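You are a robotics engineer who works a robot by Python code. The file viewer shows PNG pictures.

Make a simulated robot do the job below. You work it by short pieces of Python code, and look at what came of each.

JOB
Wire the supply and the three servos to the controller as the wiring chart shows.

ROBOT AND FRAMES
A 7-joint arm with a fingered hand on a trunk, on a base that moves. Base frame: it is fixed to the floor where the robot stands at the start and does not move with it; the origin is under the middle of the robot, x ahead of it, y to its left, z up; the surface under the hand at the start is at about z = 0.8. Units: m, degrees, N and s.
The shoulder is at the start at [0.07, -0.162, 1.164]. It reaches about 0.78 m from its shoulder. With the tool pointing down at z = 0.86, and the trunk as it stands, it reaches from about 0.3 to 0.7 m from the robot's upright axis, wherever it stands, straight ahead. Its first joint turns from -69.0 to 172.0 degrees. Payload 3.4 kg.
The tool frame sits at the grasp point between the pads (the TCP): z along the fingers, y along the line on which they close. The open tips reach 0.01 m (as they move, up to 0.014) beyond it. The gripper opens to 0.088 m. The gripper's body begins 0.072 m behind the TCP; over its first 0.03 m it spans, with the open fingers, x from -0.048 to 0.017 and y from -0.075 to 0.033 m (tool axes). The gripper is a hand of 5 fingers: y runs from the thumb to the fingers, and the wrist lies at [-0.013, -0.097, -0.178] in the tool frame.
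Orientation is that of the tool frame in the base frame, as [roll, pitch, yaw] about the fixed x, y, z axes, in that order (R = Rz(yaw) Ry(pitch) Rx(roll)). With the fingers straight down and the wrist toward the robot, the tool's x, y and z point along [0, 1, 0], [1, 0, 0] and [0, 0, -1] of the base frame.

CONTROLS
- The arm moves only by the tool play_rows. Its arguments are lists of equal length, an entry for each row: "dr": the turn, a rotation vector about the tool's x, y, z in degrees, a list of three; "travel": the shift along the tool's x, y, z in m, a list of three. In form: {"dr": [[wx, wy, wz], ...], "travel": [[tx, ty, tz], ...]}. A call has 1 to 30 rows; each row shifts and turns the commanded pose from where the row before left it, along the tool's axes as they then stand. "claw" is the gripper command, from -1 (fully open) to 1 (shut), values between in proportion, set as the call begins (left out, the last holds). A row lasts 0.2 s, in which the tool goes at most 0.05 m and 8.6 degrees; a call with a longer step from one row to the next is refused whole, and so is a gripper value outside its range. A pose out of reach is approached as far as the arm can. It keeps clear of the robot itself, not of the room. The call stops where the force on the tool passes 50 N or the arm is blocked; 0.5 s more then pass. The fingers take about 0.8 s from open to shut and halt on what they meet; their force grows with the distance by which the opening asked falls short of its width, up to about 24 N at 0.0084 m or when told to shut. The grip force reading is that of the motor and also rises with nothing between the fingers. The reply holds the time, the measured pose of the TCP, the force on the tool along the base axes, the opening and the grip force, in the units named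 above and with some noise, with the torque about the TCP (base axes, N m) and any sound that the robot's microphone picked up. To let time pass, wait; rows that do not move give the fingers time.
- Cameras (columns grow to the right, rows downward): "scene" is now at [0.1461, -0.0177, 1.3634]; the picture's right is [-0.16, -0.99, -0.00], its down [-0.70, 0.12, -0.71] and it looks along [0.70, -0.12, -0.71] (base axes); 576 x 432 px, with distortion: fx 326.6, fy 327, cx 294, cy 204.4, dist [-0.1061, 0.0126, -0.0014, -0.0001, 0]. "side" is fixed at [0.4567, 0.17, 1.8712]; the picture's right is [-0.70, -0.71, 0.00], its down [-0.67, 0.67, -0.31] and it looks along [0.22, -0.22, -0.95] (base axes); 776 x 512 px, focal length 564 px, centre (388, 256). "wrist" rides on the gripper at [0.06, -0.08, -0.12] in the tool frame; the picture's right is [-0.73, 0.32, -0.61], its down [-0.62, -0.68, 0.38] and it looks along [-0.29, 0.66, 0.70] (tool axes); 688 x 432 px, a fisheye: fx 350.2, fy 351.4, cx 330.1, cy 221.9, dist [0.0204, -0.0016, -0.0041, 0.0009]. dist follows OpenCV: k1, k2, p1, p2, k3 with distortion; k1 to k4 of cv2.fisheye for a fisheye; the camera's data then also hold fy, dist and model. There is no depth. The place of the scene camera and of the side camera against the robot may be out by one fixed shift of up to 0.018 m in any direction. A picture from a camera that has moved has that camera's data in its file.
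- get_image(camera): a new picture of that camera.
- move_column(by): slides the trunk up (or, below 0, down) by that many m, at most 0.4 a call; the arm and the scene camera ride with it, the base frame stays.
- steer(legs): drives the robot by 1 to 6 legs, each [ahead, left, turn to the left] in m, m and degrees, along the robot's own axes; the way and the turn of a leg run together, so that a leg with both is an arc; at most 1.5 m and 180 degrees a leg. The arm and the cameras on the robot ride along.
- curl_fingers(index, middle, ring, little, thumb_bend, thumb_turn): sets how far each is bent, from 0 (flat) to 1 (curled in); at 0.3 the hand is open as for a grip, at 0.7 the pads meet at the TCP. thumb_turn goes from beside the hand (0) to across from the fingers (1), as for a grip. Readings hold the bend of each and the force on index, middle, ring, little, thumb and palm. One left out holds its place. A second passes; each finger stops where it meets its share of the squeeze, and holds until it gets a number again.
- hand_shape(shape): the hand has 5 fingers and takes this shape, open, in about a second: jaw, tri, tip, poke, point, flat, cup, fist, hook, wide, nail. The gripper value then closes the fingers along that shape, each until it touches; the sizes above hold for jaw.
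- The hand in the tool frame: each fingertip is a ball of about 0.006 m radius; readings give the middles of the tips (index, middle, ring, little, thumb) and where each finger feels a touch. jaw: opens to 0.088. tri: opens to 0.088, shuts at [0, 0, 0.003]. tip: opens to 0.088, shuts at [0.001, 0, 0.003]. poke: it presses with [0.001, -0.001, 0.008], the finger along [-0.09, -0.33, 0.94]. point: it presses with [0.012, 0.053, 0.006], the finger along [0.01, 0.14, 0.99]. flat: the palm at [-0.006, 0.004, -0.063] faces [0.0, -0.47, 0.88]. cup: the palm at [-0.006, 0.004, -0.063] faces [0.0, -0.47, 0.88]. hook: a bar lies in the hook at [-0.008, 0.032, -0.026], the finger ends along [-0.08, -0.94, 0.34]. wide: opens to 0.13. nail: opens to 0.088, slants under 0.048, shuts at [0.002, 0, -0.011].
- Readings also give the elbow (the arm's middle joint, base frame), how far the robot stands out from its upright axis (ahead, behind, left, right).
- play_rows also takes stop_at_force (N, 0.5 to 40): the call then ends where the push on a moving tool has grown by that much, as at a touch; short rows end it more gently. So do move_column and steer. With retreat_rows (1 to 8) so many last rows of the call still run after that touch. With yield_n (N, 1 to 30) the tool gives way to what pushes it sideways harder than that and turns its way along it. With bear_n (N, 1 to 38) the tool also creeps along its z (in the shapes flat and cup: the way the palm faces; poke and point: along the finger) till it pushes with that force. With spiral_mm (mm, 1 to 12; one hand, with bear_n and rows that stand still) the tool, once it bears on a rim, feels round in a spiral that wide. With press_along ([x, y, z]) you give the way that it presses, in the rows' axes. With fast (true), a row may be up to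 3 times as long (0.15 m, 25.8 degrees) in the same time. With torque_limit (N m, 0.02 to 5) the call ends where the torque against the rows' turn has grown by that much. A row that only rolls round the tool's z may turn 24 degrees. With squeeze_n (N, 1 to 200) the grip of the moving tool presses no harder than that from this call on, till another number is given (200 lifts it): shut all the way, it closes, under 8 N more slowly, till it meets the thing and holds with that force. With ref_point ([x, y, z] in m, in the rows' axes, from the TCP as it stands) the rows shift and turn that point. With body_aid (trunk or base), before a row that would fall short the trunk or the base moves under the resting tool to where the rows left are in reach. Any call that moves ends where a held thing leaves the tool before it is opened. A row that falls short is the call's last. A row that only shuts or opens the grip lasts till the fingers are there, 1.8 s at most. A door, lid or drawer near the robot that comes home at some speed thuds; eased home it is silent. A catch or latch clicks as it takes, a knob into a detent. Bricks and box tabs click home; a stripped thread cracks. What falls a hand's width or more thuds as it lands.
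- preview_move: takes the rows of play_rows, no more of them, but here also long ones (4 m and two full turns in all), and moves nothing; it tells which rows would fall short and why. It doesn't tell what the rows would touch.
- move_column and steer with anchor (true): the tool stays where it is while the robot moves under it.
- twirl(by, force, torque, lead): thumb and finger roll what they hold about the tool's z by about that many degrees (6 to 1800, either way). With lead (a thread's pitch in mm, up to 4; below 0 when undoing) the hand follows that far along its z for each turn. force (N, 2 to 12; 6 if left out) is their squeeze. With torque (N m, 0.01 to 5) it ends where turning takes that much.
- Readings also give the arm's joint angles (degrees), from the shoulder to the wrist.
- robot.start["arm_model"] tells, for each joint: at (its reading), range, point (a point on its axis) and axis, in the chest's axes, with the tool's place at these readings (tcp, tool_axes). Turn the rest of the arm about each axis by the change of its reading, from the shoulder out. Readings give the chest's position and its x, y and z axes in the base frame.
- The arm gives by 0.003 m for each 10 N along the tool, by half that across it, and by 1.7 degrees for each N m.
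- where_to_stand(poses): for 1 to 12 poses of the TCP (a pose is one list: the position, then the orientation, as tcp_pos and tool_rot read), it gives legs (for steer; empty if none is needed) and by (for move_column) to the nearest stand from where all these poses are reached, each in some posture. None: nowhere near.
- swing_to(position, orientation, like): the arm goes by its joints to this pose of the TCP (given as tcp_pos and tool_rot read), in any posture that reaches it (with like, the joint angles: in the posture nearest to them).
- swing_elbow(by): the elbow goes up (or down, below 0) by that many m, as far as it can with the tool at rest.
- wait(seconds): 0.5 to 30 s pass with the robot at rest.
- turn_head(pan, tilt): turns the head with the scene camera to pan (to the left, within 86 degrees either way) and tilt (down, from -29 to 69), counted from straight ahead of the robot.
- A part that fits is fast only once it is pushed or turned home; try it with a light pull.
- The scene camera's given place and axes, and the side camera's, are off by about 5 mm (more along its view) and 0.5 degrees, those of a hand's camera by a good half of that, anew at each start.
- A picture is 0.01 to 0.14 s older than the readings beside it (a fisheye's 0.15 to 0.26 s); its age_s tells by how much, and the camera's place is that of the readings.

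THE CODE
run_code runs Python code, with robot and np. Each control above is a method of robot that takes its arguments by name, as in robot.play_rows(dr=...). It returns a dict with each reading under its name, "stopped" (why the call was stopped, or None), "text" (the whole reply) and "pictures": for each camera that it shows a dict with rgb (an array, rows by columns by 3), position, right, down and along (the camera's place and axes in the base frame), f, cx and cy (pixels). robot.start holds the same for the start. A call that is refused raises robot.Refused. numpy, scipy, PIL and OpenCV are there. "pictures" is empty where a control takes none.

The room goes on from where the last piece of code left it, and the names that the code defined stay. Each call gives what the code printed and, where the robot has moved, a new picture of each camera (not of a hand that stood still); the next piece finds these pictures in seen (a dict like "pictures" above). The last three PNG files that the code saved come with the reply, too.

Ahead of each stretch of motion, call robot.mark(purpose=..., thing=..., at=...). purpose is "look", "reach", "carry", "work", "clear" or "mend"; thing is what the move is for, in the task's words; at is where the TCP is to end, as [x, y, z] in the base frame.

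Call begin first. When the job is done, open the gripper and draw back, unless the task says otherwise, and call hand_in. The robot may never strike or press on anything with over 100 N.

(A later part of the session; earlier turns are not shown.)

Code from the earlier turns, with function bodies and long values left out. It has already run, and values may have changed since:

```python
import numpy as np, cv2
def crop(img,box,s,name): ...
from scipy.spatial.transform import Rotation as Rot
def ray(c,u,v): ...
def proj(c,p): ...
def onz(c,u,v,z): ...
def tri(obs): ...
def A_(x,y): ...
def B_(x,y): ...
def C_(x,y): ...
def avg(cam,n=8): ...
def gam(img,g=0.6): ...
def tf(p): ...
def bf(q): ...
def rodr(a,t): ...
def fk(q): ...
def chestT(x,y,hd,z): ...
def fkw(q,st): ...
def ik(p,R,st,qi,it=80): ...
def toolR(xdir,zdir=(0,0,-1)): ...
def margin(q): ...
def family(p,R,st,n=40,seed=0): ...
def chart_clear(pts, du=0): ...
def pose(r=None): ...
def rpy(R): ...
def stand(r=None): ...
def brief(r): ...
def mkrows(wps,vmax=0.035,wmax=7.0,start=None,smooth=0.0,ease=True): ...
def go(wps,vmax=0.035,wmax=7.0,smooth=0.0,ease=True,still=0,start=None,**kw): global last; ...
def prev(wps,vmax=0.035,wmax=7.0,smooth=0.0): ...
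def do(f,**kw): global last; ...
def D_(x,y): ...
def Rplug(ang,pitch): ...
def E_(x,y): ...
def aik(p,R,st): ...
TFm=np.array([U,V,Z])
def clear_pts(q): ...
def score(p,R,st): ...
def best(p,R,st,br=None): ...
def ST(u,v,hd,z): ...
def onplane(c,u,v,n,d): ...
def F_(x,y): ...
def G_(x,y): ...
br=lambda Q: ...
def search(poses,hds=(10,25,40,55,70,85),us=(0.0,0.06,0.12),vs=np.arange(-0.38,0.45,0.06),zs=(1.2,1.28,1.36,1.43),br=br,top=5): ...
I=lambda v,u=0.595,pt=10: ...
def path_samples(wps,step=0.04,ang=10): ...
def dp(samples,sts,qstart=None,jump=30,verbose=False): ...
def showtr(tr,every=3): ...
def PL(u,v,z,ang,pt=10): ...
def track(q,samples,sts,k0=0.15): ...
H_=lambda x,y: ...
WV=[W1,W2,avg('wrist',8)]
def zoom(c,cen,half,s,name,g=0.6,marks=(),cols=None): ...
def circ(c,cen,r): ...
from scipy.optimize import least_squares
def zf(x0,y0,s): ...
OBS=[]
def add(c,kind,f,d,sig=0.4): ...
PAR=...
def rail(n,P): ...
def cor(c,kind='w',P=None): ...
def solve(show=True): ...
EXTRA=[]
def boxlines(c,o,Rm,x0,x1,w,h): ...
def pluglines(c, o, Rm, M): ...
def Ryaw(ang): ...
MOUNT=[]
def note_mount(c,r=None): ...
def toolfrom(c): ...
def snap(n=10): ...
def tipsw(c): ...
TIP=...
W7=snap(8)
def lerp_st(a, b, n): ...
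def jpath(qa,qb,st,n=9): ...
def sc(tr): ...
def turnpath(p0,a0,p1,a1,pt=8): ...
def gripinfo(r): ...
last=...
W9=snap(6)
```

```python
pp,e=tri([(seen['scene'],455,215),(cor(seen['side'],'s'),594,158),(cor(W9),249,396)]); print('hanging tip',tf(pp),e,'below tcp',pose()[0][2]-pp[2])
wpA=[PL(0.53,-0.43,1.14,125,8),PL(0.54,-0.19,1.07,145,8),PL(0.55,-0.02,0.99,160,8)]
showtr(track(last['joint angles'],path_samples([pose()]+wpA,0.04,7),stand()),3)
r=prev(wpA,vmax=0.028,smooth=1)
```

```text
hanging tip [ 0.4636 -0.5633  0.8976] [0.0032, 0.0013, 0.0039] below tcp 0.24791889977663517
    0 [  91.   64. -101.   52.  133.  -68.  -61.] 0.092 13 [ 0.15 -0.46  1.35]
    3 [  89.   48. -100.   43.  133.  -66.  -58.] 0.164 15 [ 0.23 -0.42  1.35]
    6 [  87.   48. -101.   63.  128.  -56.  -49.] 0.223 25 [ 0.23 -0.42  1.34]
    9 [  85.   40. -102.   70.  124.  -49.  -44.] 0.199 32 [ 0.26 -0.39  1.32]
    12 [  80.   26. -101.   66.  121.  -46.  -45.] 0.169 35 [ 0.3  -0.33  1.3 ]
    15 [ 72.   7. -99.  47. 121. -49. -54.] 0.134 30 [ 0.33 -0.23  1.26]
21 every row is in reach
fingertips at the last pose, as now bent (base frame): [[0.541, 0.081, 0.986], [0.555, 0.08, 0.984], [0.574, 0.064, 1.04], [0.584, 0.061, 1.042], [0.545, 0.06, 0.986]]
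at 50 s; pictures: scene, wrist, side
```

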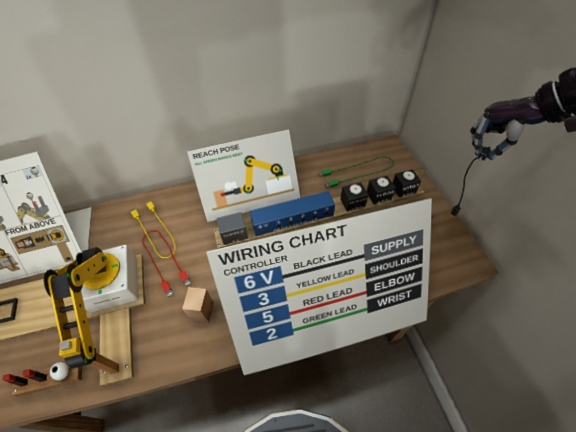

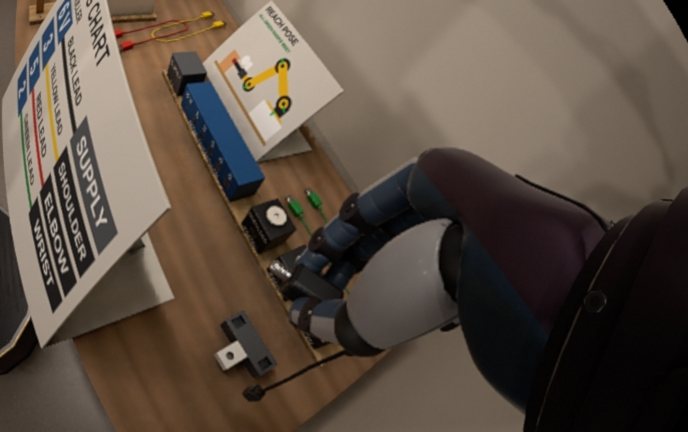

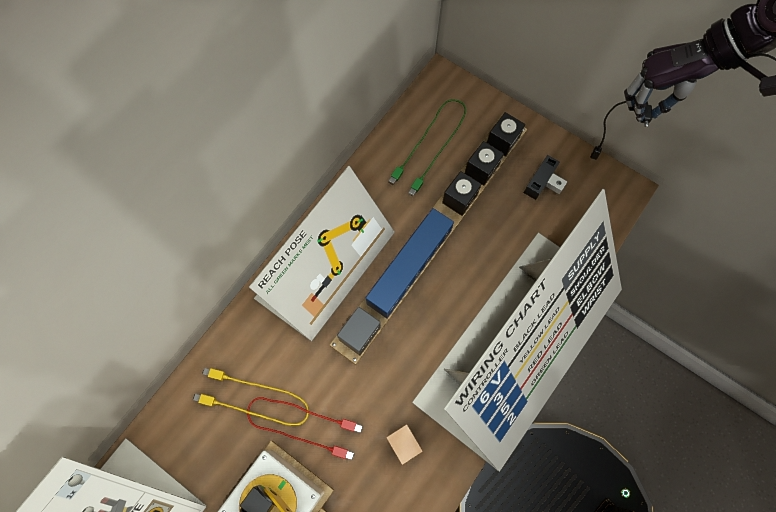

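```python
wpA=[PL(0.52,-0.43,1.14,124,8),PL(0.53,-0.20,1.075,138,8),PL(0.55,-0.02,0.99,160,8)]
go(wpA,vmax=0.028,smooth=1); gripinfo(last)
W10=snap(10); WV.append(W10)
crop(gam(W10['rgb'],0.6),(0,0,688,432),2,'a.png')
```

```text
t 54.3 stop None tcp(uvz) [ 0.5523 -0.0198  0.9878] x [-0.9297  0.3439  0.1323] z [-0.1234  0.0475 -0.9912]
  F(uvz) [-0.6  0.2  0.4] T [-0.02 -0.02 -0.01] w 0.0094 ff 9.3 [3.8, 4.4, 0.1, 0.0, 8.3, 0.0] q [72.4, 6.7, -100.1, 46.3, 122.2, -47.9, -54.8] elb [ 0.3307 -0.2288  1.2561] chest [ 0.0011 -0.0026  1.3561]
  > touch: [[0.0083, 0.0062, 0.0034], [-0.0073, 0.0059, 0.0029], -, -, [0.0006, -0.0079, 0.0018]]
  > joints allow a turn about the tool's z of: [20.0, -10.0]
54.3 idx [9.1 6.9 2.6] mid [-6.3 10.1  2.5] th [  0.  -12.6   2.5] yaw -11.7 [3.8, 4.4, 0.1, 0.0, 8.3, 0.0] [0.68, 0.67, 1.0, 1.0, 0.63, 1.0]
at 54 s; pictures: scene, wrist, side, a.png
```

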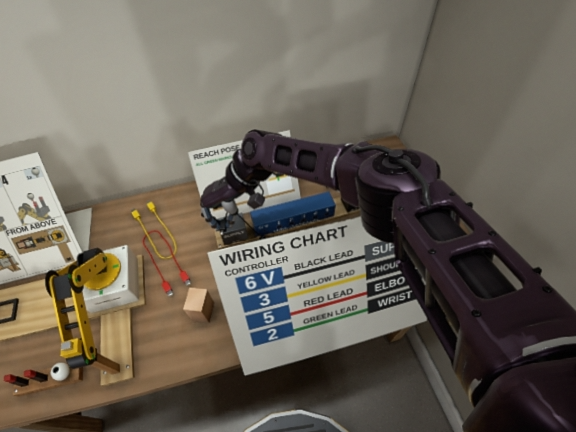

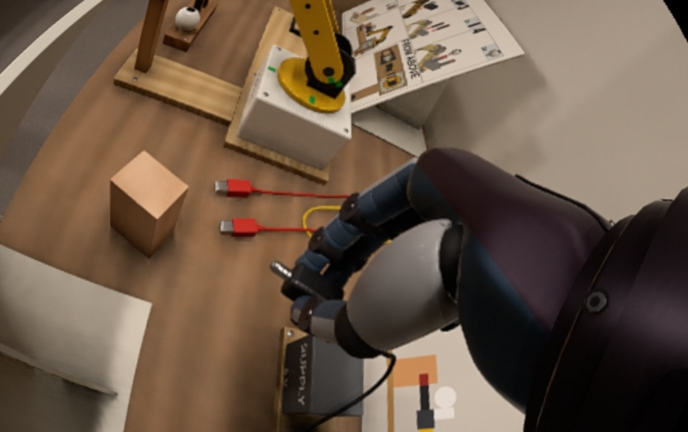

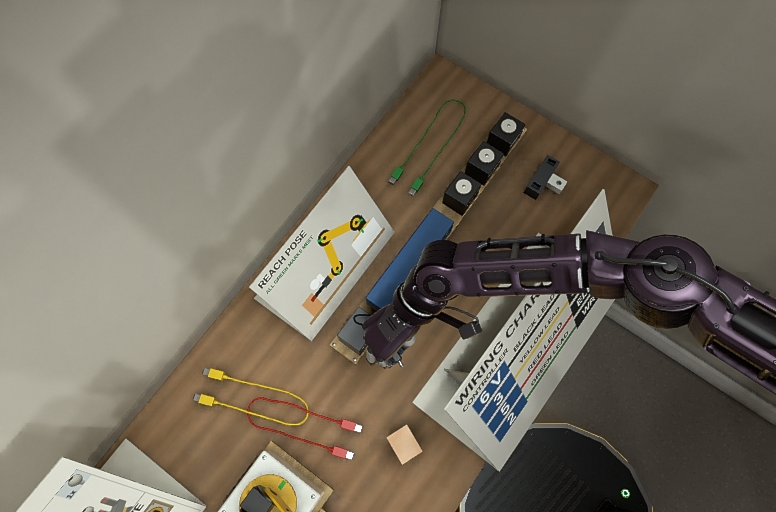

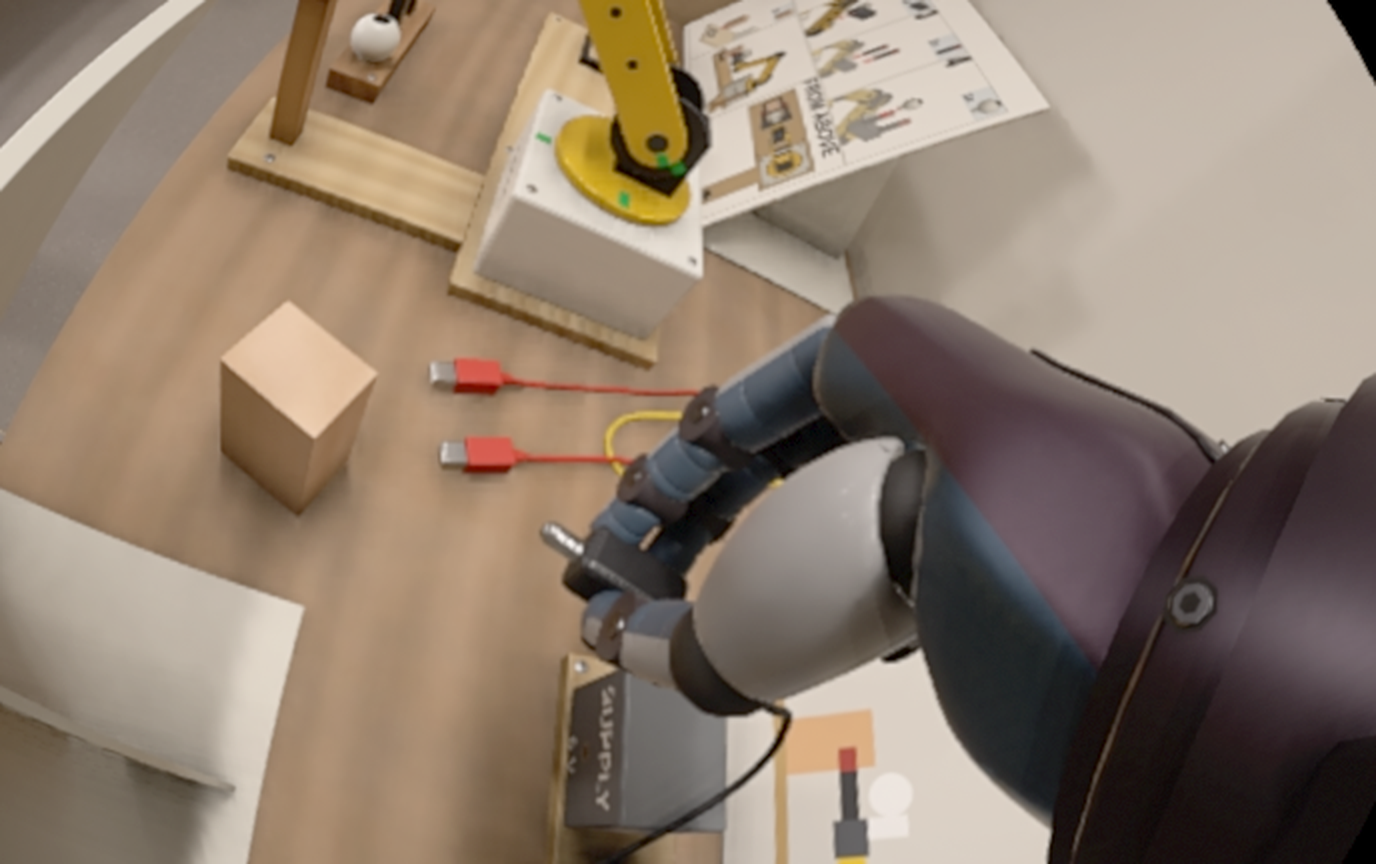

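```python
def steer_to(u,v,hd,anchor=False,**kw):
    global last
    x,y,h=last['robot x, y, heading']; b=bf([u,v,0])
    sts,leg=lerp_st((x,y,h,0),(b[0],b[1],hd,0),3)
    last=robot.steer(legs=[leg],anchor=anchor,**kw); brief(last)
    x,y,h=last['robot x, y, heading']; print('  base',tf([x,y,0])[:2],h,'stands out',last['stands out']); return last
steer_to(0.06,-0.03,50,anchor=True)
robot.turn_head(pan=-45,tilt=60)
```

```text
t 61.9 stop None tcp(uvz) [ 0.5531 -0.0169  0.9878] x [-0.9329  0.3322  0.1392] z [-0.1311  0.0467 -0.9903]
  F(uvz) [-0.1  0.7 -0.1] T [-0.   -0.02  0.02] w 0.0101 ff 9.5 [3.7, 5.1, 0.1, 0.0, 8.5, 0.1] q [84.0, 81.9, -126.0, 106.4, 98.8, -14.3, -18.3] elb [ 0.4599 -0.2943  1.3352] chest [ 0.0615 -0.0324  1.3591]
  > touch: [[0.0072, 0.0061, 0.0033], [-0.0082, 0.0057, 0.0021], -, -, [-0.0008, -0.0076, 0.0023]]
  base [ 0.0576 -0.0312] 50.3 stands out [0.432, 0.261, 0.261, 0.531]
at 63 s; pictures: scene, wrist, side
```

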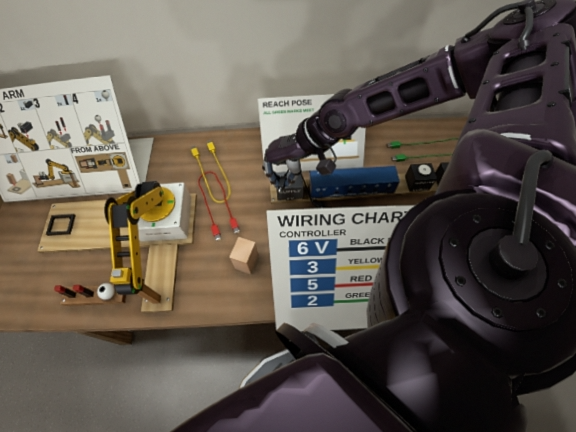

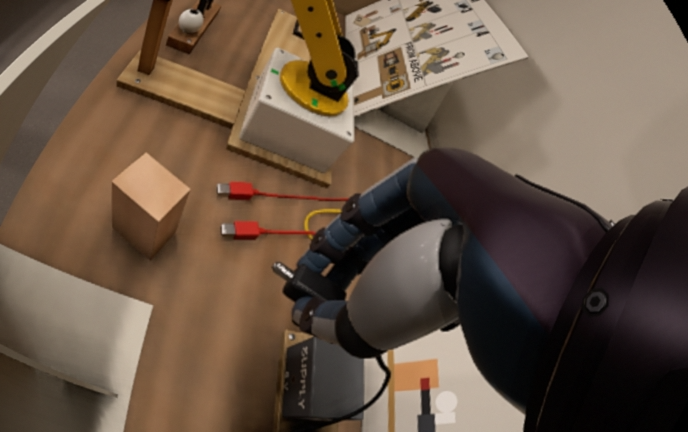

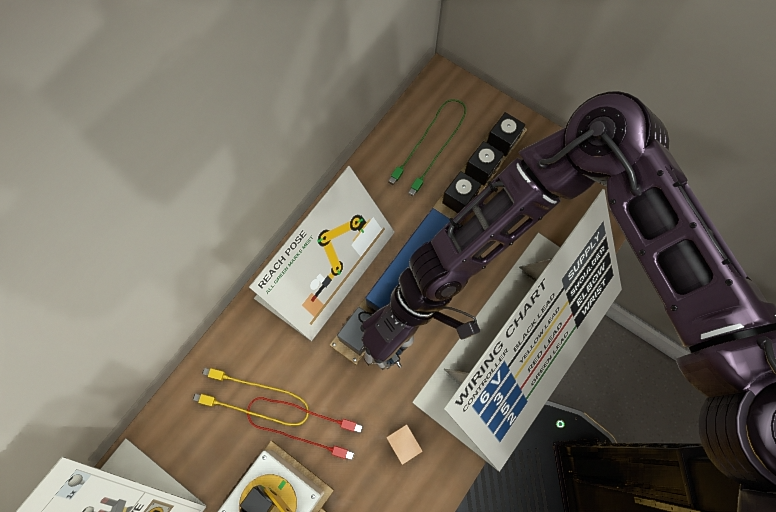

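```python
steer_to(0.11,-0.04,88,anchor=True)
```

```text
t 68.9 stop None tcp(uvz) [ 0.5516 -0.0239  0.9878] x [-0.9314  0.339   0.1323] z [-0.1249  0.0436 -0.9912]
  F(uvz) [-0.3  0.1  0. ] T [-0.01  0.01 -0.04] w 0.009 ff 9.6 [3.9, 4.6, 0.1, 0.1, 8.4, 0.0] q [88.4, 142.1, -135.5, 116.5, 108.6, -17.1, -44.2] elb [ 0.4362 -0.2745  1.3467] chest [ 0.1142 -0.0418  1.3576]
  > touch: [[0.0065, 0.006, 0.0044], [-0.0072, 0.0051, 0.0017], -, -, [0.0005, -0.008, 0.0024]]
  base [ 0.1107 -0.0385] 87.2 stands out [0.261, 0.261, 0.261, 0.502]
at 69 s; pictures: scene, wrist, side
```

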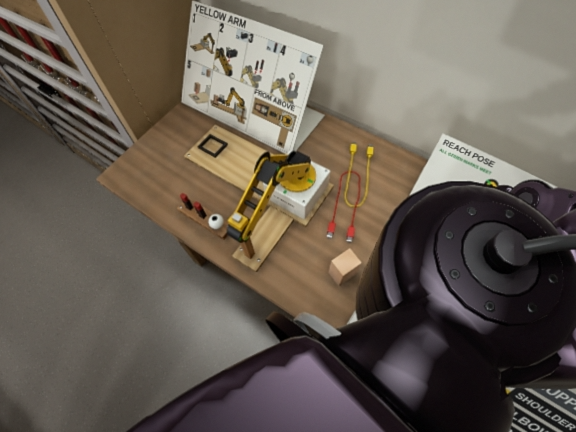

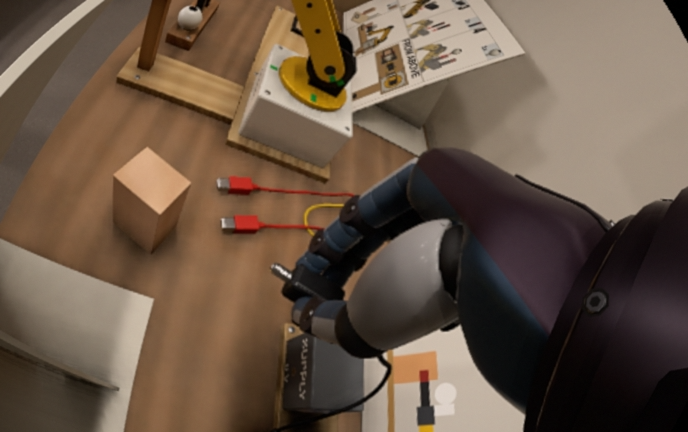

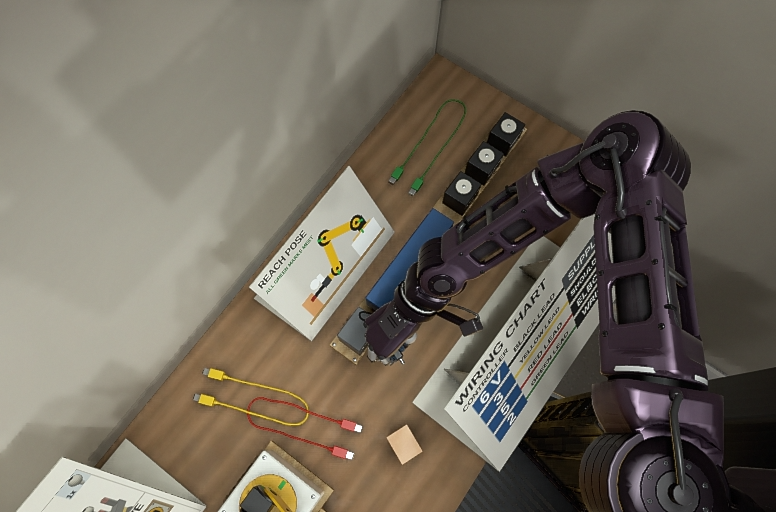

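```python
qn=np.array(last['joint angles']); st=stand()
tp,tR=PL(0.55,-0.04,0.92,360,8)
Q,cl,mg,EL=score(tp,tR,st)
k=[i for i in range(len(Q)) if Q[i,2]<0 and mg[i]>8 and cl[i]>0.08]
for i in k: print(Q[i].round(0),round(cl[i],3),round(mg[i]),tf(EL[i]).round(2))
def pick(tp,tR,st,like):
    Q,cl,mg,EL=score(tp,tR,st); return Q[np.argmin(((Q-like)**2).sum(1))]
for like in ([40,76,-120,105,-115,60,35],[40,76,-120,105,65,-60,-145]):
    qb=pick(tp,tR,st,np.array(like)); print(qb.round(0)); jpath(qn,qb,st)
r=prev(turnpath(pose()[0],160,tp,360)[1:],wmax=8)
```

```text
[  34.   87. -102.  116.   62.  -70. -148.] 0.095 11 [ 0.59 -0.06  1.32]
[  34.   87. -102.  116. -118.   70.   32.] 0.095 11 [ 0.59 -0.06  1.32]
[  34.   87. -102.  116. -118.   70.   32.]
      [ 0.553 -0.025  0.989] x [-0.93  0.34  0.13] z [-0.12  0.04 -0.99] cl 0.154 elb [ 0.44 -0.28  1.34]
      [ 0.615 -0.015  1.005] x [-0.96  0.08 -0.26] z [ 0.26 -0.02 -0.96] cl 0.179 elb [ 0.47 -0.26  1.37]
      [0.636 0.033 1.03 ] x [-0.82 -0.25 -0.52] z [ 0.5   0.14 -0.85] cl 0.195 elb [ 0.5  -0.23  1.39]
      [0.604 0.083 1.039] x [-0.55 -0.55 -0.63] z [ 0.48  0.41 -0.77] cl 0.2 elb [ 0.53 -0.2   1.4 ]
      [0.539 0.098 1.027] x [-0.19 -0.76 -0.62] z [ 0.25  0.58 -0.78] cl 0.195 elb [ 0.55 -0.17  1.4 ]
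      [0.482 0.065 1.001] x [ 0.22 -0.83 -0.52] z [-0.05  0.52 -0.85] cl 0.179 elb [ 0.57 -0.14  1.39]
      [0.465 0.006 0.97 ] x [ 0.63 -0.7  -0.35] z [-0.2   0.29 -0.94] cl 0.155 elb [ 0.58 -0.1   1.37]
      [ 0.496 -0.04   0.942] x [ 0.91 -0.39 -0.12] z [-0.11  0.05 -0.99] cl 0.126 elb [ 0.59 -0.08  1.35]
      [ 0.551 -0.04   0.92 ] x [ 0.99 -0.    0.14] z [ 0.14  0.   -0.99] cl 0.095 elb [ 0.59 -0.06  1.32]
[  34.   87. -102.  116.   62.  -70. -148.]
      [ 0.553 -0.025  0.989] x [-0.93  0.34  0.13] z [-0.12  0.04 -0.99] cl 0.154 elb [ 0.44 -0.28  1.34]
      [ 0.56  -0.042  0.989] x [-1.   -0.07 -0.03] z [ 0.04 -0.16 -0.99] cl 0.179 elb [ 0.47 -0.26  1.37]
      [ 0.569 -0.055  0.988] x [-0.86 -0.5  -0.07] z [ 0.22 -0.26 -0.94] cl 0.195 elb [ 0.5  -0.23  1.39]
      [ 0.579 -0.062  0.987] x [-0.56 -0.83  0.  ] z [ 0.37 -0.25 -0.89] cl 0.2 elb [ 0.53 -0.2   1.4 ]
      [ 0.586 -0.063  0.982] x [-0.15 -0.98  0.13] z [ 0.46 -0.18 -0.87] cl 0.195 elb [ 0.55 -0.17  1.4 ]
      [ 0.588 -0.058  0.973] x [ 0.28 -0.93  0.24] z [ 0.47 -0.08 -0.88] cl 0.179 elb [ 0.57 -0.14  1.39]
      [ 0.584 -0.052  0.959] x [ 0.65 -0.7   0.29] z [ 0.41 -0.   -0.91] cl 0.155 elb [ 0.58 -0.1   1.37]
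      [ 0.571 -0.045  0.941] x [ 0.89 -0.37  0.26] z [ 0.29  0.03 -0.96] cl 0.126 elb [ 0.59 -0.08  1.35]
      [ 0.551 -0.04   0.92 ] x [ 0.99 -0.    0.14] z [ 0.14  0.   -0.99] cl 0.095 elb [ 0.59 -0.06  1.32]
26 every row is in reach
fingertips at the last pose, as now bent (base frame): [[0.559, 0.049, 0.916], [0.545, 0.045, 0.916], [0.521, 0.054, 0.971], [0.511, 0.053, 0.973], [0.548, 0.068, 0.917]]
at 69 s; pictures: scene, wrist, side
```

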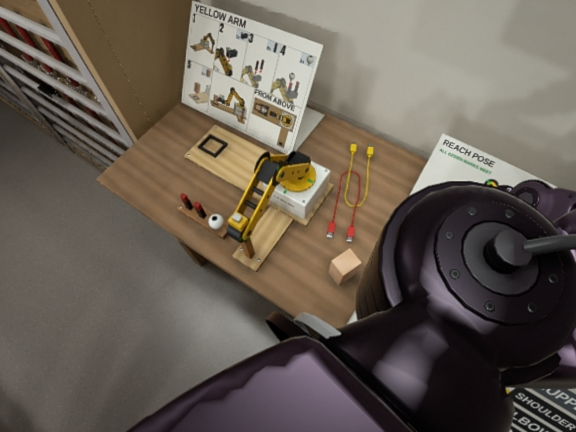

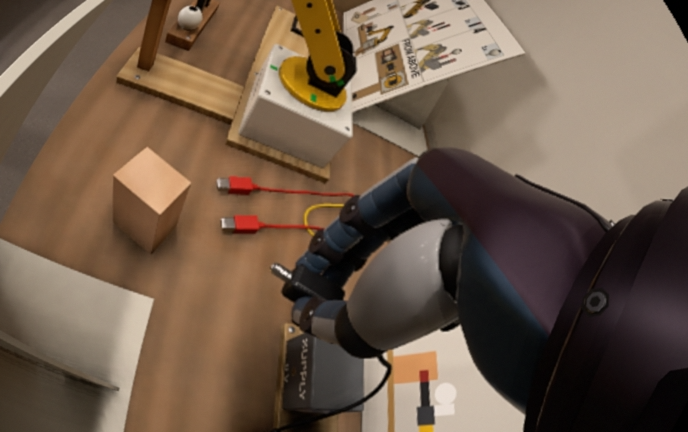

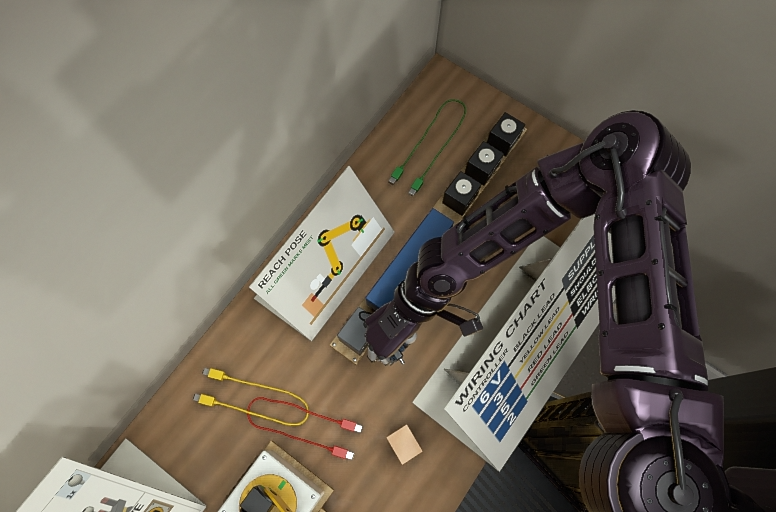

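```python
HP=np.array([[x,y,z] for x in(-0.048,0.02) for y,z in((0.04,-0.02),(0.04,-0.07),(-0.03,0.0),(-0.055,-0.06),(-0.075,-0.10),(0.02,-0.10))]+[[0.06+a,-0.08+b,-0.12+c_] for a in(-.02,.02) for b in(-.02,.02) for c_ in(-.02,.02)]+[[0,0.012,0.009],[0,-0.016,0.009]])
def handclear(p,R):
    q=(p+HP@R.T)@TFm.T; c=clear_pts(q)
    bx=np.linalg.norm(np.maximum(0,np.maximum(np.array([0.607,-0.6,0.8])-q,q-np.array([0.67,0.016,0.872]))),axis=-1)
    return round(float(c.min()),3),round(float(bx.min()),3)
def jpath(qa,qb,st,n=9):
    for f in np.linspace(0,1,n):
        q=qa+(qb-qa)*f; p,R,pts,_=fkw(q,st); seg=np.vstack([np.linspace(pts[1],pts[3],9),np.linspace(pts[3],pts[5],9)])@TFm.T
        print('     ',tf(p).round(3),'x',tf(R[:,0]).round(2),'z',tf(R[:,2]).round(2),'cl',clear_pts(seg).min().round(3),'hand',handclear(p,R),'elb',tf(pts[3]).round(2))
m=PL(0.56,-0.04,0.96,270,8)
qb,ok=ik(*m,st,[35,100,-110,100,-20,40,25]); print(ok,qb.round(0)); jpath(qn,qb,st)
pre1=PL(0.555,-0.038,0.875,360,8)
sm=path_samples(turnpath(m[0],270,pre1[0],360)+[I(-0.038,0.595,8)],0.04,10)
showtr(track(qb,sm,st),2); print([handclear(*s) for s in sm])
```

```text
True [ 31.  99. -99.  94. -42.  54.  36.]
      [ 0.553 -0.025  0.989] x [-0.93  0.34  0.13] z [-0.12  0.04 -0.99] cl 0.154 hand (0.038, 0.113) elb [ 0.44 -0.28  1.34]
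      [ 0.62  -0.038  1.002] x [-0.95  0.25 -0.17] z [ 0.16 -0.06 -0.99] cl 0.186 hand (0.075, 0.121) elb [ 0.46 -0.26  1.37]
      [ 0.669 -0.025  1.024] x [-0.92  0.09 -0.38] z [ 0.38 -0.04 -0.92] cl 0.213 hand (0.107, 0.144) elb [ 0.49 -0.24  1.39]
      [0.689 0.008 1.041] x [-0.85 -0.13 -0.51] z [ 0.5   0.07 -0.86] cl 0.235 hand (0.104, 0.159) elb [ 0.51 -0.22  1.41]
      [0.679 0.042 1.043] x [-0.76 -0.36 -0.54] z [ 0.5   0.21 -0.84] cl 0.249 hand (0.111, 0.161) elb [ 0.53 -0.19  1.41]
      [0.647 0.06  1.029] x [-0.64 -0.6  -0.48] z [ 0.38  0.29 -0.88] cl 0.237 hand (0.128, 0.149) elb [ 0.55 -0.16  1.41]
      [0.607 0.051 1.005] x [-0.47 -0.82 -0.34] z [ 0.21  0.27 -0.94] cl 0.231 hand (0.121, 0.128) elb [ 0.57 -0.13  1.41]
      [0.575 0.014 0.98 ] x [-0.25 -0.96 -0.12] z [ 0.06  0.11 -0.99] cl 0.224 hand (0.1, 0.101) elb [ 0.58 -0.11  1.39]
      [ 0.56 -0.04  0.96] x [-0.   -0.99  0.14] z [ 0.   -0.14 -0.99] cl 0.207 hand (0.098, 0.083) elb [ 0.58 -0.09  1.37]
    0 [ 31.  99. -99.  94. -42.  54.  36.] 0.207 27 [ 0.58 -0.09  1.37]
    2 [ 31.  95. -96.  94. -54.  56.  36.] 0.207 25 [ 0.59 -0.08  1.36]
    4 [ 30.  92. -94.  96. -67.  58.  35.] 0.198 23 [ 0.59 -0.07  1.34]
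    6 [ 30.  88. -94.  99. -84.  61.  34.] 0.167 20 [ 0.59 -0.06  1.32]
    8 [ 29.  84. -95. 102. -99.  63.  33.] 0.137 18 [ 0.59 -0.05  1.31]
    10 [  29.   81.  -97.  105. -112.   65.   32.] 0.111 16 [ 0.59 -0.04  1.29]
    12 [  27.   77.  -99.   97. -116.   62.   26.] 0.118 19 [ 0.58 -0.03  1.27]
    13 [  26.   73.  -99.   88. -113.   59.   21.] 0.134 22 [ 0.58 -0.02  1.25]
[(0.098, 0.083), (0.099, 0.078), (0.096, 0.072), (0.094, 0.067), (0.093, 0.061), (0.091, 0.055), (0.09, 0.046), (0.092, 0.039), (0.087, 0.034), (0.08, 0.031), (0.073, 0.031), (0.066, 0.033), (0.044, 0.012), (0.021, 0.0)]
at 69 s; pictures: none, as the robot has not moved
```

```python
W11=snap(12)
ALLN=['sup_TFL','sup_TFR','sup_TBR','sup_TBL','sup_BFL','sup_BFR','psup','ctl_TFL','ctl_TBL','ctl_TFR','ctl_TBR','ctl_BFL','ctl_BFR','p6','p1','p2','p3','p4','p5']+[a+'_'+b for a in('sh','el','wr') for b in('TFL','TFR','TBL','TBR','BFL','BFR')]+['psh','pel','pwr']
def rmarks(c,names=ALLN): cc=cor(c); return [proj(cc,rail(n,PAR)) for n in names]
fa=zoom(W11,(325,375),(55,57),10,'a.png',g=0.5,marks=rmarks(W11))
fb=zoom(W9,(232,155),(78,110),6,'b.png',g=0.5,marks=rmarks(W9))
fc=zoom(W11,(305,285),(50,45),12,'c.png',g=0.5)
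```

```text
a.png origin 270 318 scale 10
b.png origin 154 45 scale 6
c.png origin 255 240 scale 12
at 69 s; pictures: a.png, b.png, c.png
```

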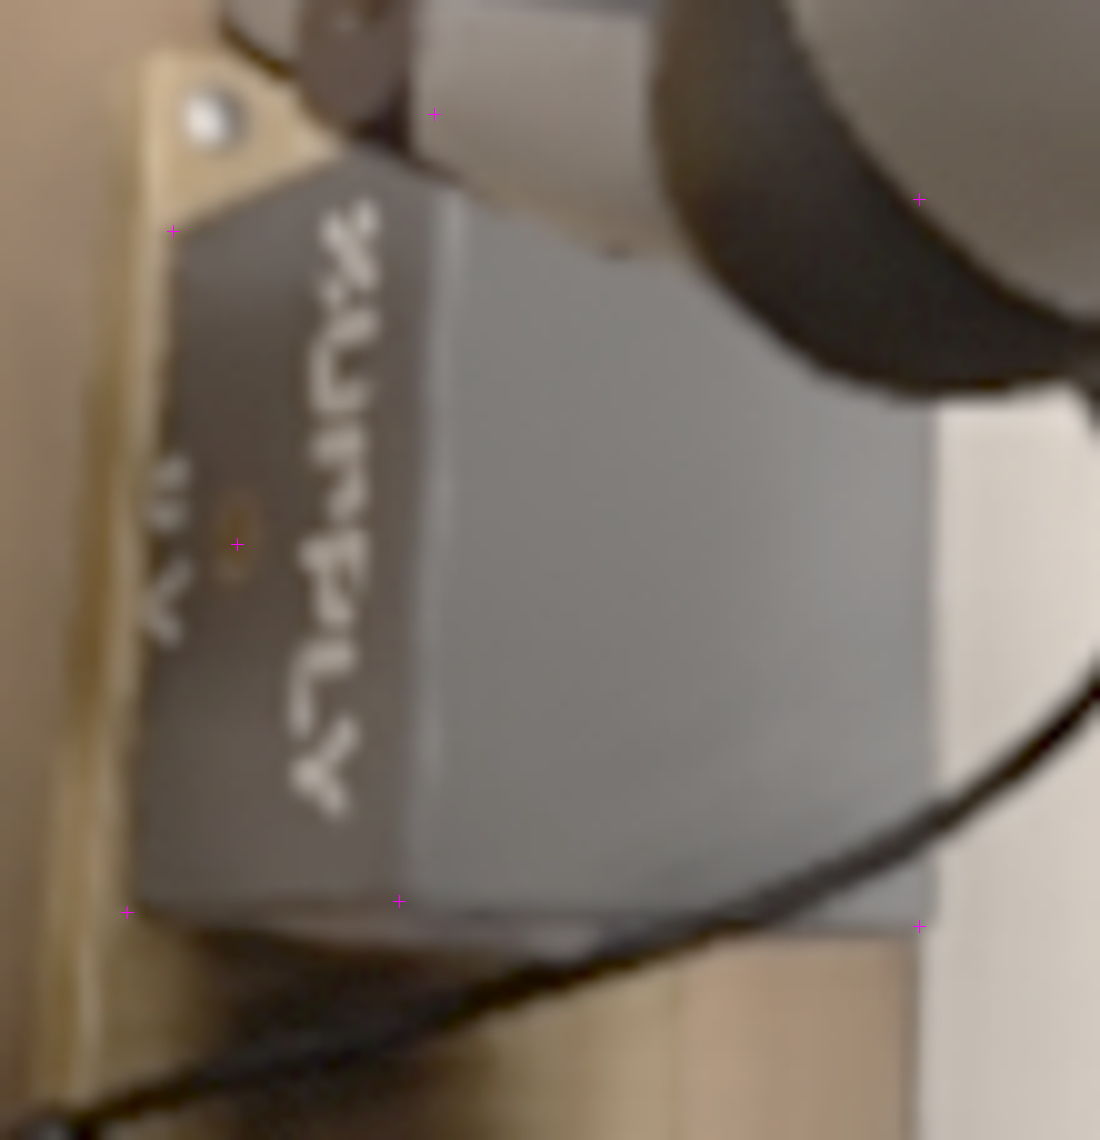

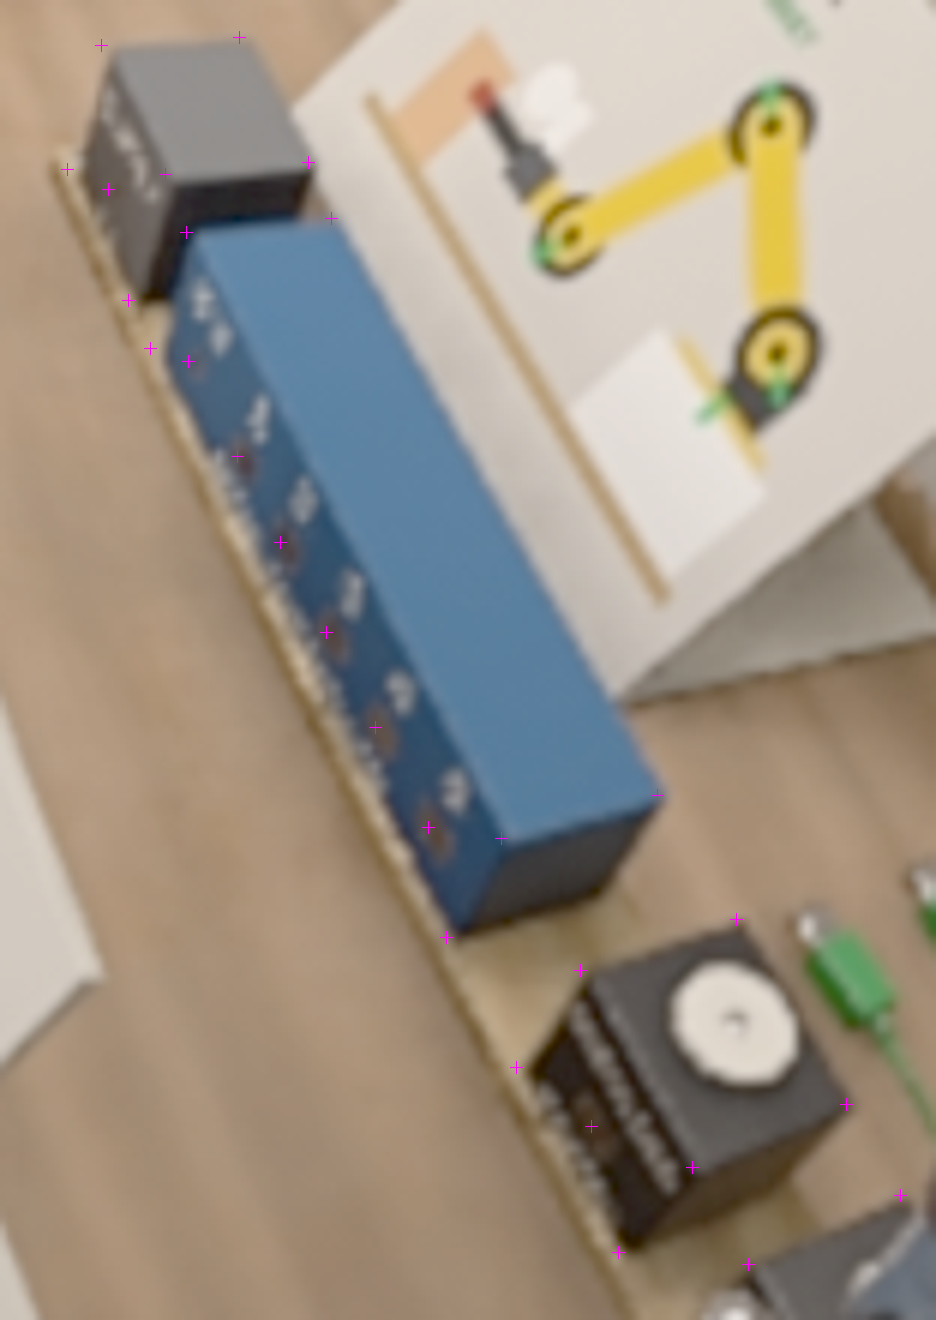

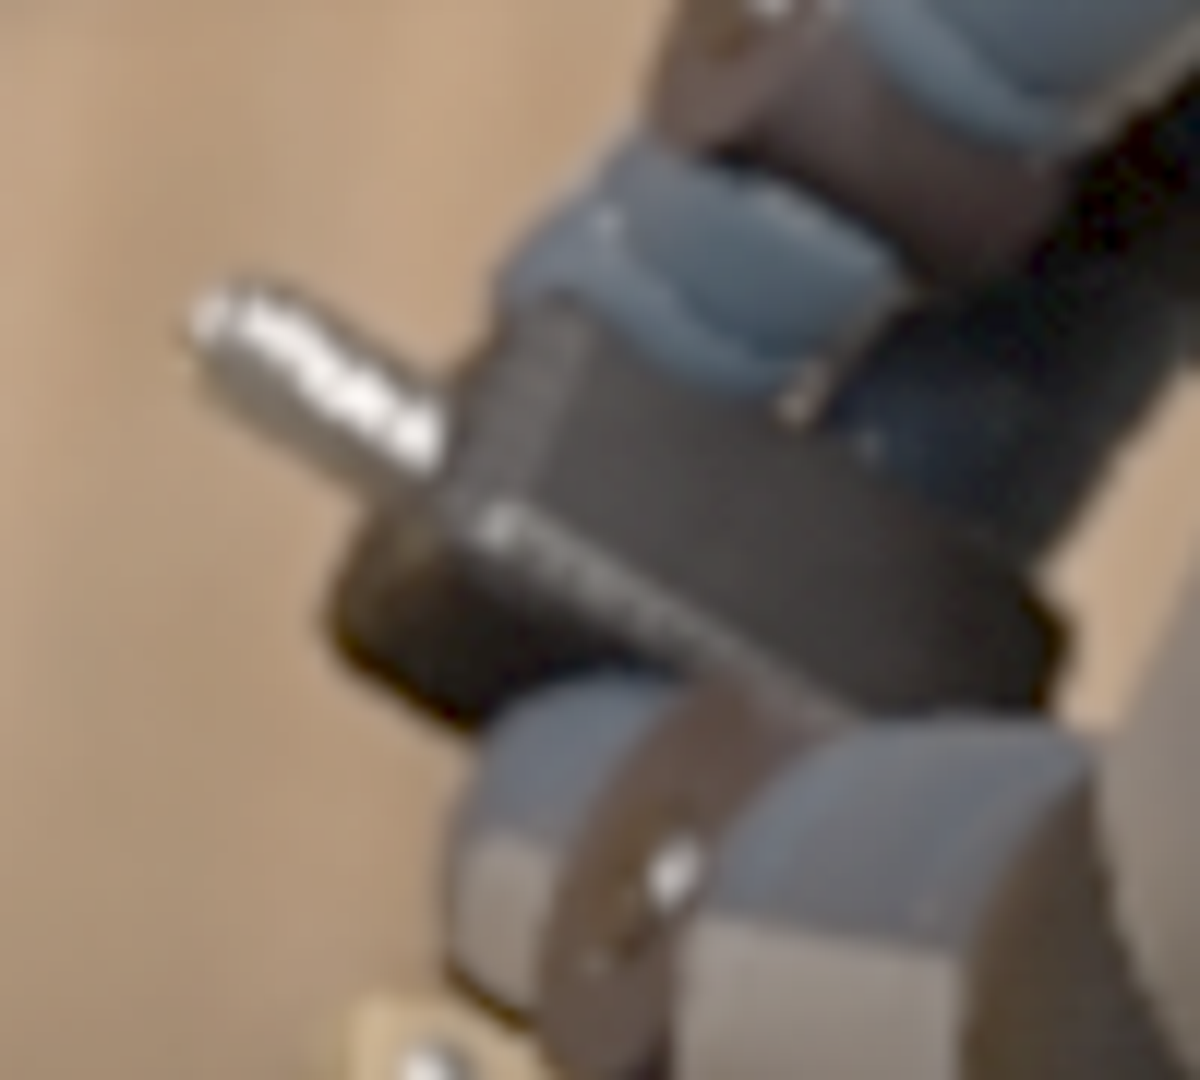

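```python
add(W11,'w',fa,dict(sup_BFL=(172,232),sup_BFR=(126,906),sup_TFR=(402,906),sup_TBR=(936,932),psup=(237,536)),0.6)
add(W9,'w',fb,dict(sup_TFL=(111,48),sup_TBL=(250,40),sup_TFR=(174,180),sup_TBR=(317,167),sup_BFR=(140,302),ctl_TFL=(196,231),ctl_TBL=(341,219),p6=(197,364),p1=(245,460),p2=(288,546),p3=(334,636),p4=(383,731),p5=(436,831),ctl_TFR=(508,843),ctl_TBR=(667,797),ctl_BFR=(455,937),sh_TFL=(587,972),sh_TBL=(742,922),sh_BFL=(527,1070),sh_TBR=(852,1106),sh_TFR=(700,1170),sh_BFR=(628,1253),f_horn=(735,1021),psh=(595,1125)),0.5)
EXTRA[:]=[lambda P:[(P['f_n12']-0.8072)/0.0008,(P['f_n22']-0.8072)/0.0008,(P['f_r22']-0.8072)/0.001,(P['zp']-P['zp6'])/0.0005,(P['zp']-P['zps'])/0.0005,(P['zp']-P['zpv'])/0.0005]]
import inspect
def solve(show=True,sp=0.0007,sr=0.12):
    keys=list(PAR); cams=[]
    for o in OBS:
        if o[1]=='w' and not any(o[0] is c for c in cams): cams.append(o[0])
    def res(x,det=False):
        P=dict(zip(keys,x)); nz=x[len(keys):].reshape(-1,6); out=[]; cache={}; dets=[]
        for c,kind,n,uv,sig in OBS:
            if id(c) not in cache:
                cc=cor(c,kind,P)
                if kind=='w':
                    k=[i for i,cx in enumerate(cams) if cx is c][0]; cc['position']=cc['position']+nz[k,:3]*sp
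                    Rn=Rot.from_rotvec(nz[k,3:]*sr,degrees=True).as_matrix()
                    for a in('right','down','along'): cc[a]=Rn@cc[a]
                cache[id(c)]=cc
            e=proj(cache[id(c)],rail(n,P))-uv; out+=list(e/sig); dets.append((n,kind,e.round(1)))
        for c,p,uv in TIP: out+=list((proj(cor(c,'w',P),p)-uv)/2.0)
        out+=[P[k]/0.003 for k in('wx','wy','wz')]+[P[k]/0.3 for k in('wa','wb','wc')]+[P[k]/0.01 for k in('sx','sy','sz')]+[P[k]/0.5 for k in('sa','sb','sc')]
        for fn in EXTRA: out+=list(fn(P))
        out+=list(nz.ravel())
        return dets if det else np.array(out)
    x0=np.r_[[PAR[k] for k in keys],np.zeros(6*len(cams))]
    s=least_squares(res,x0,x_scale=np.r_[[0.1 if k in('th','wa','wb','wc','sa','sb','sc') else 0.001 for k in keys],np.ones(6*len(cams))],loss='soft_l1',f_scale=2,max_nfev=25)
    PAR.update(zip(keys,s.x)); sd=np.sqrt(np.diag(np.linalg.pinv(s.jac.T@s.jac)))
    if show:
        print('rms',np.sqrt(np.mean(s.fun**2))); print('; '.join(f'{k} {PAR[k]:.4f}±{sd[i]:.4f}' for i,k in enumerate(keys) if not k.startswith('f_')))
        print([d for d in res(s.x,True) if np.abs(d[2]).max()>1.0]); print('tips',[(proj(cor(c),p)-uv).round(1) for c,p,uv in TIP]); print(s.x[len(keys):].reshape(-1,6).round(1))
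solve()
print(np.array([m[0] for m in MOUNT]).round(4))
f7=zoom(W7,(305,285),(50,45),12,'a.png',g=0.4)
f6=zoom(W7,(262,380),(55,45),12,'b.png',g=0.4)
```

```text
rms 0.7945170063705728
th -0.0337±0.1114; uf 0.6137±0.0007; ub 0.6616±0.0008; zb 0.8148±0.0010; ctl_t 0.8624±0.0010; sup_t 0.8663±0.0011; sv_t 0.8646±0.0010; zp 0.8332±0.0010; zp6 0.8329±0.0011; zps 0.8333±0.0011; zpv 0.8334±0.0010; sup_L -0.0056±0.0009; sup_R -0.0690±0.0008; ctl_L -0.0905±0.0008; ctl_R -0.3083±0.0007; sh_L -0.3489±0.0007; sv_w 0.0552±0.0002; sv_d 0.0816±0.0003; v6 -0.1138±0.0010; v1 -0.1536±0.0009; dv 0.0329±0.0001; wx -0.0001±0.0005; wy 0.0010±0.0005; wz 0.0030±0.0011; wa 0.0123±0.1177; wb 0.3621±0.1260; wc -0.1929±0.1001; sx -0.0065±0.0047; sy -0.0124±0.0053; sz 0.0095±0.0031; sa -0.4284±0.2785; sb 0.2545±0.2456; sc -0.1582±0.1300
[('ctl_TFR', 'w', array([ 1.1, -0.2])), ('sh_BFR', 'w', array([-1.2,  0.3])), ('sh_TBR', 'w', array([1.5, 0.2])), ('sup_TFL', 's', array([-1.3, -1.1])), ('f_r2', 's', array([-0.1, -1.4])), ('sup_TBR', 'w', array([-1.2, -0.4]))]
tips [array([0.4, 0.2]), array([ 0., -1.]), array([1.2, 0.5]), array([-1.4, -1. ]), array([ 1.2, -1.5]), array([0.1, 2.1])]
[[-0.5  0.   0.2 -0.4  0.5  0.8]
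 [ 0.8  0.4 -0.4  0.2 -0.5  0.6]
 [ 0.5  0.4  1.1  0.7 -0.6 -2.7]
 [ 0.6 -1.6 -0.8 -1.  -0.  -0.1]
 [-1.   0.6 -0.7  0.4  0.2 -0.2]
 [-0.2 -0.  -0.6 -0.2  0.3 -0. ]
 [-0.4 -0.1  0.4  0.1  0.5  0.9]]
[[ 0.0584 -0.0789 -0.1205]
 [ 0.0601 -0.0788 -0.1195]
 [ 0.0583 -0.0795 -0.1208]
 [ 0.0588 -0.0793 -0.1215]
 [ 0.0588 -0.0794 -0.1215]
 [ 0.0573 -0.0803 -0.1202]
 [ 0.059  -0.0804 -0.119 ]
 [ 0.059  -0.0804 -0.119 ]
 [ 0.0591 -0.0797 -0.1202]
 [ 0.0577 -0.0802 -0.1195]]
a.png origin 255 240 scale 12
b.png origin 207 335 scale 12
at 69 s; pictures: a.png, b.png
```

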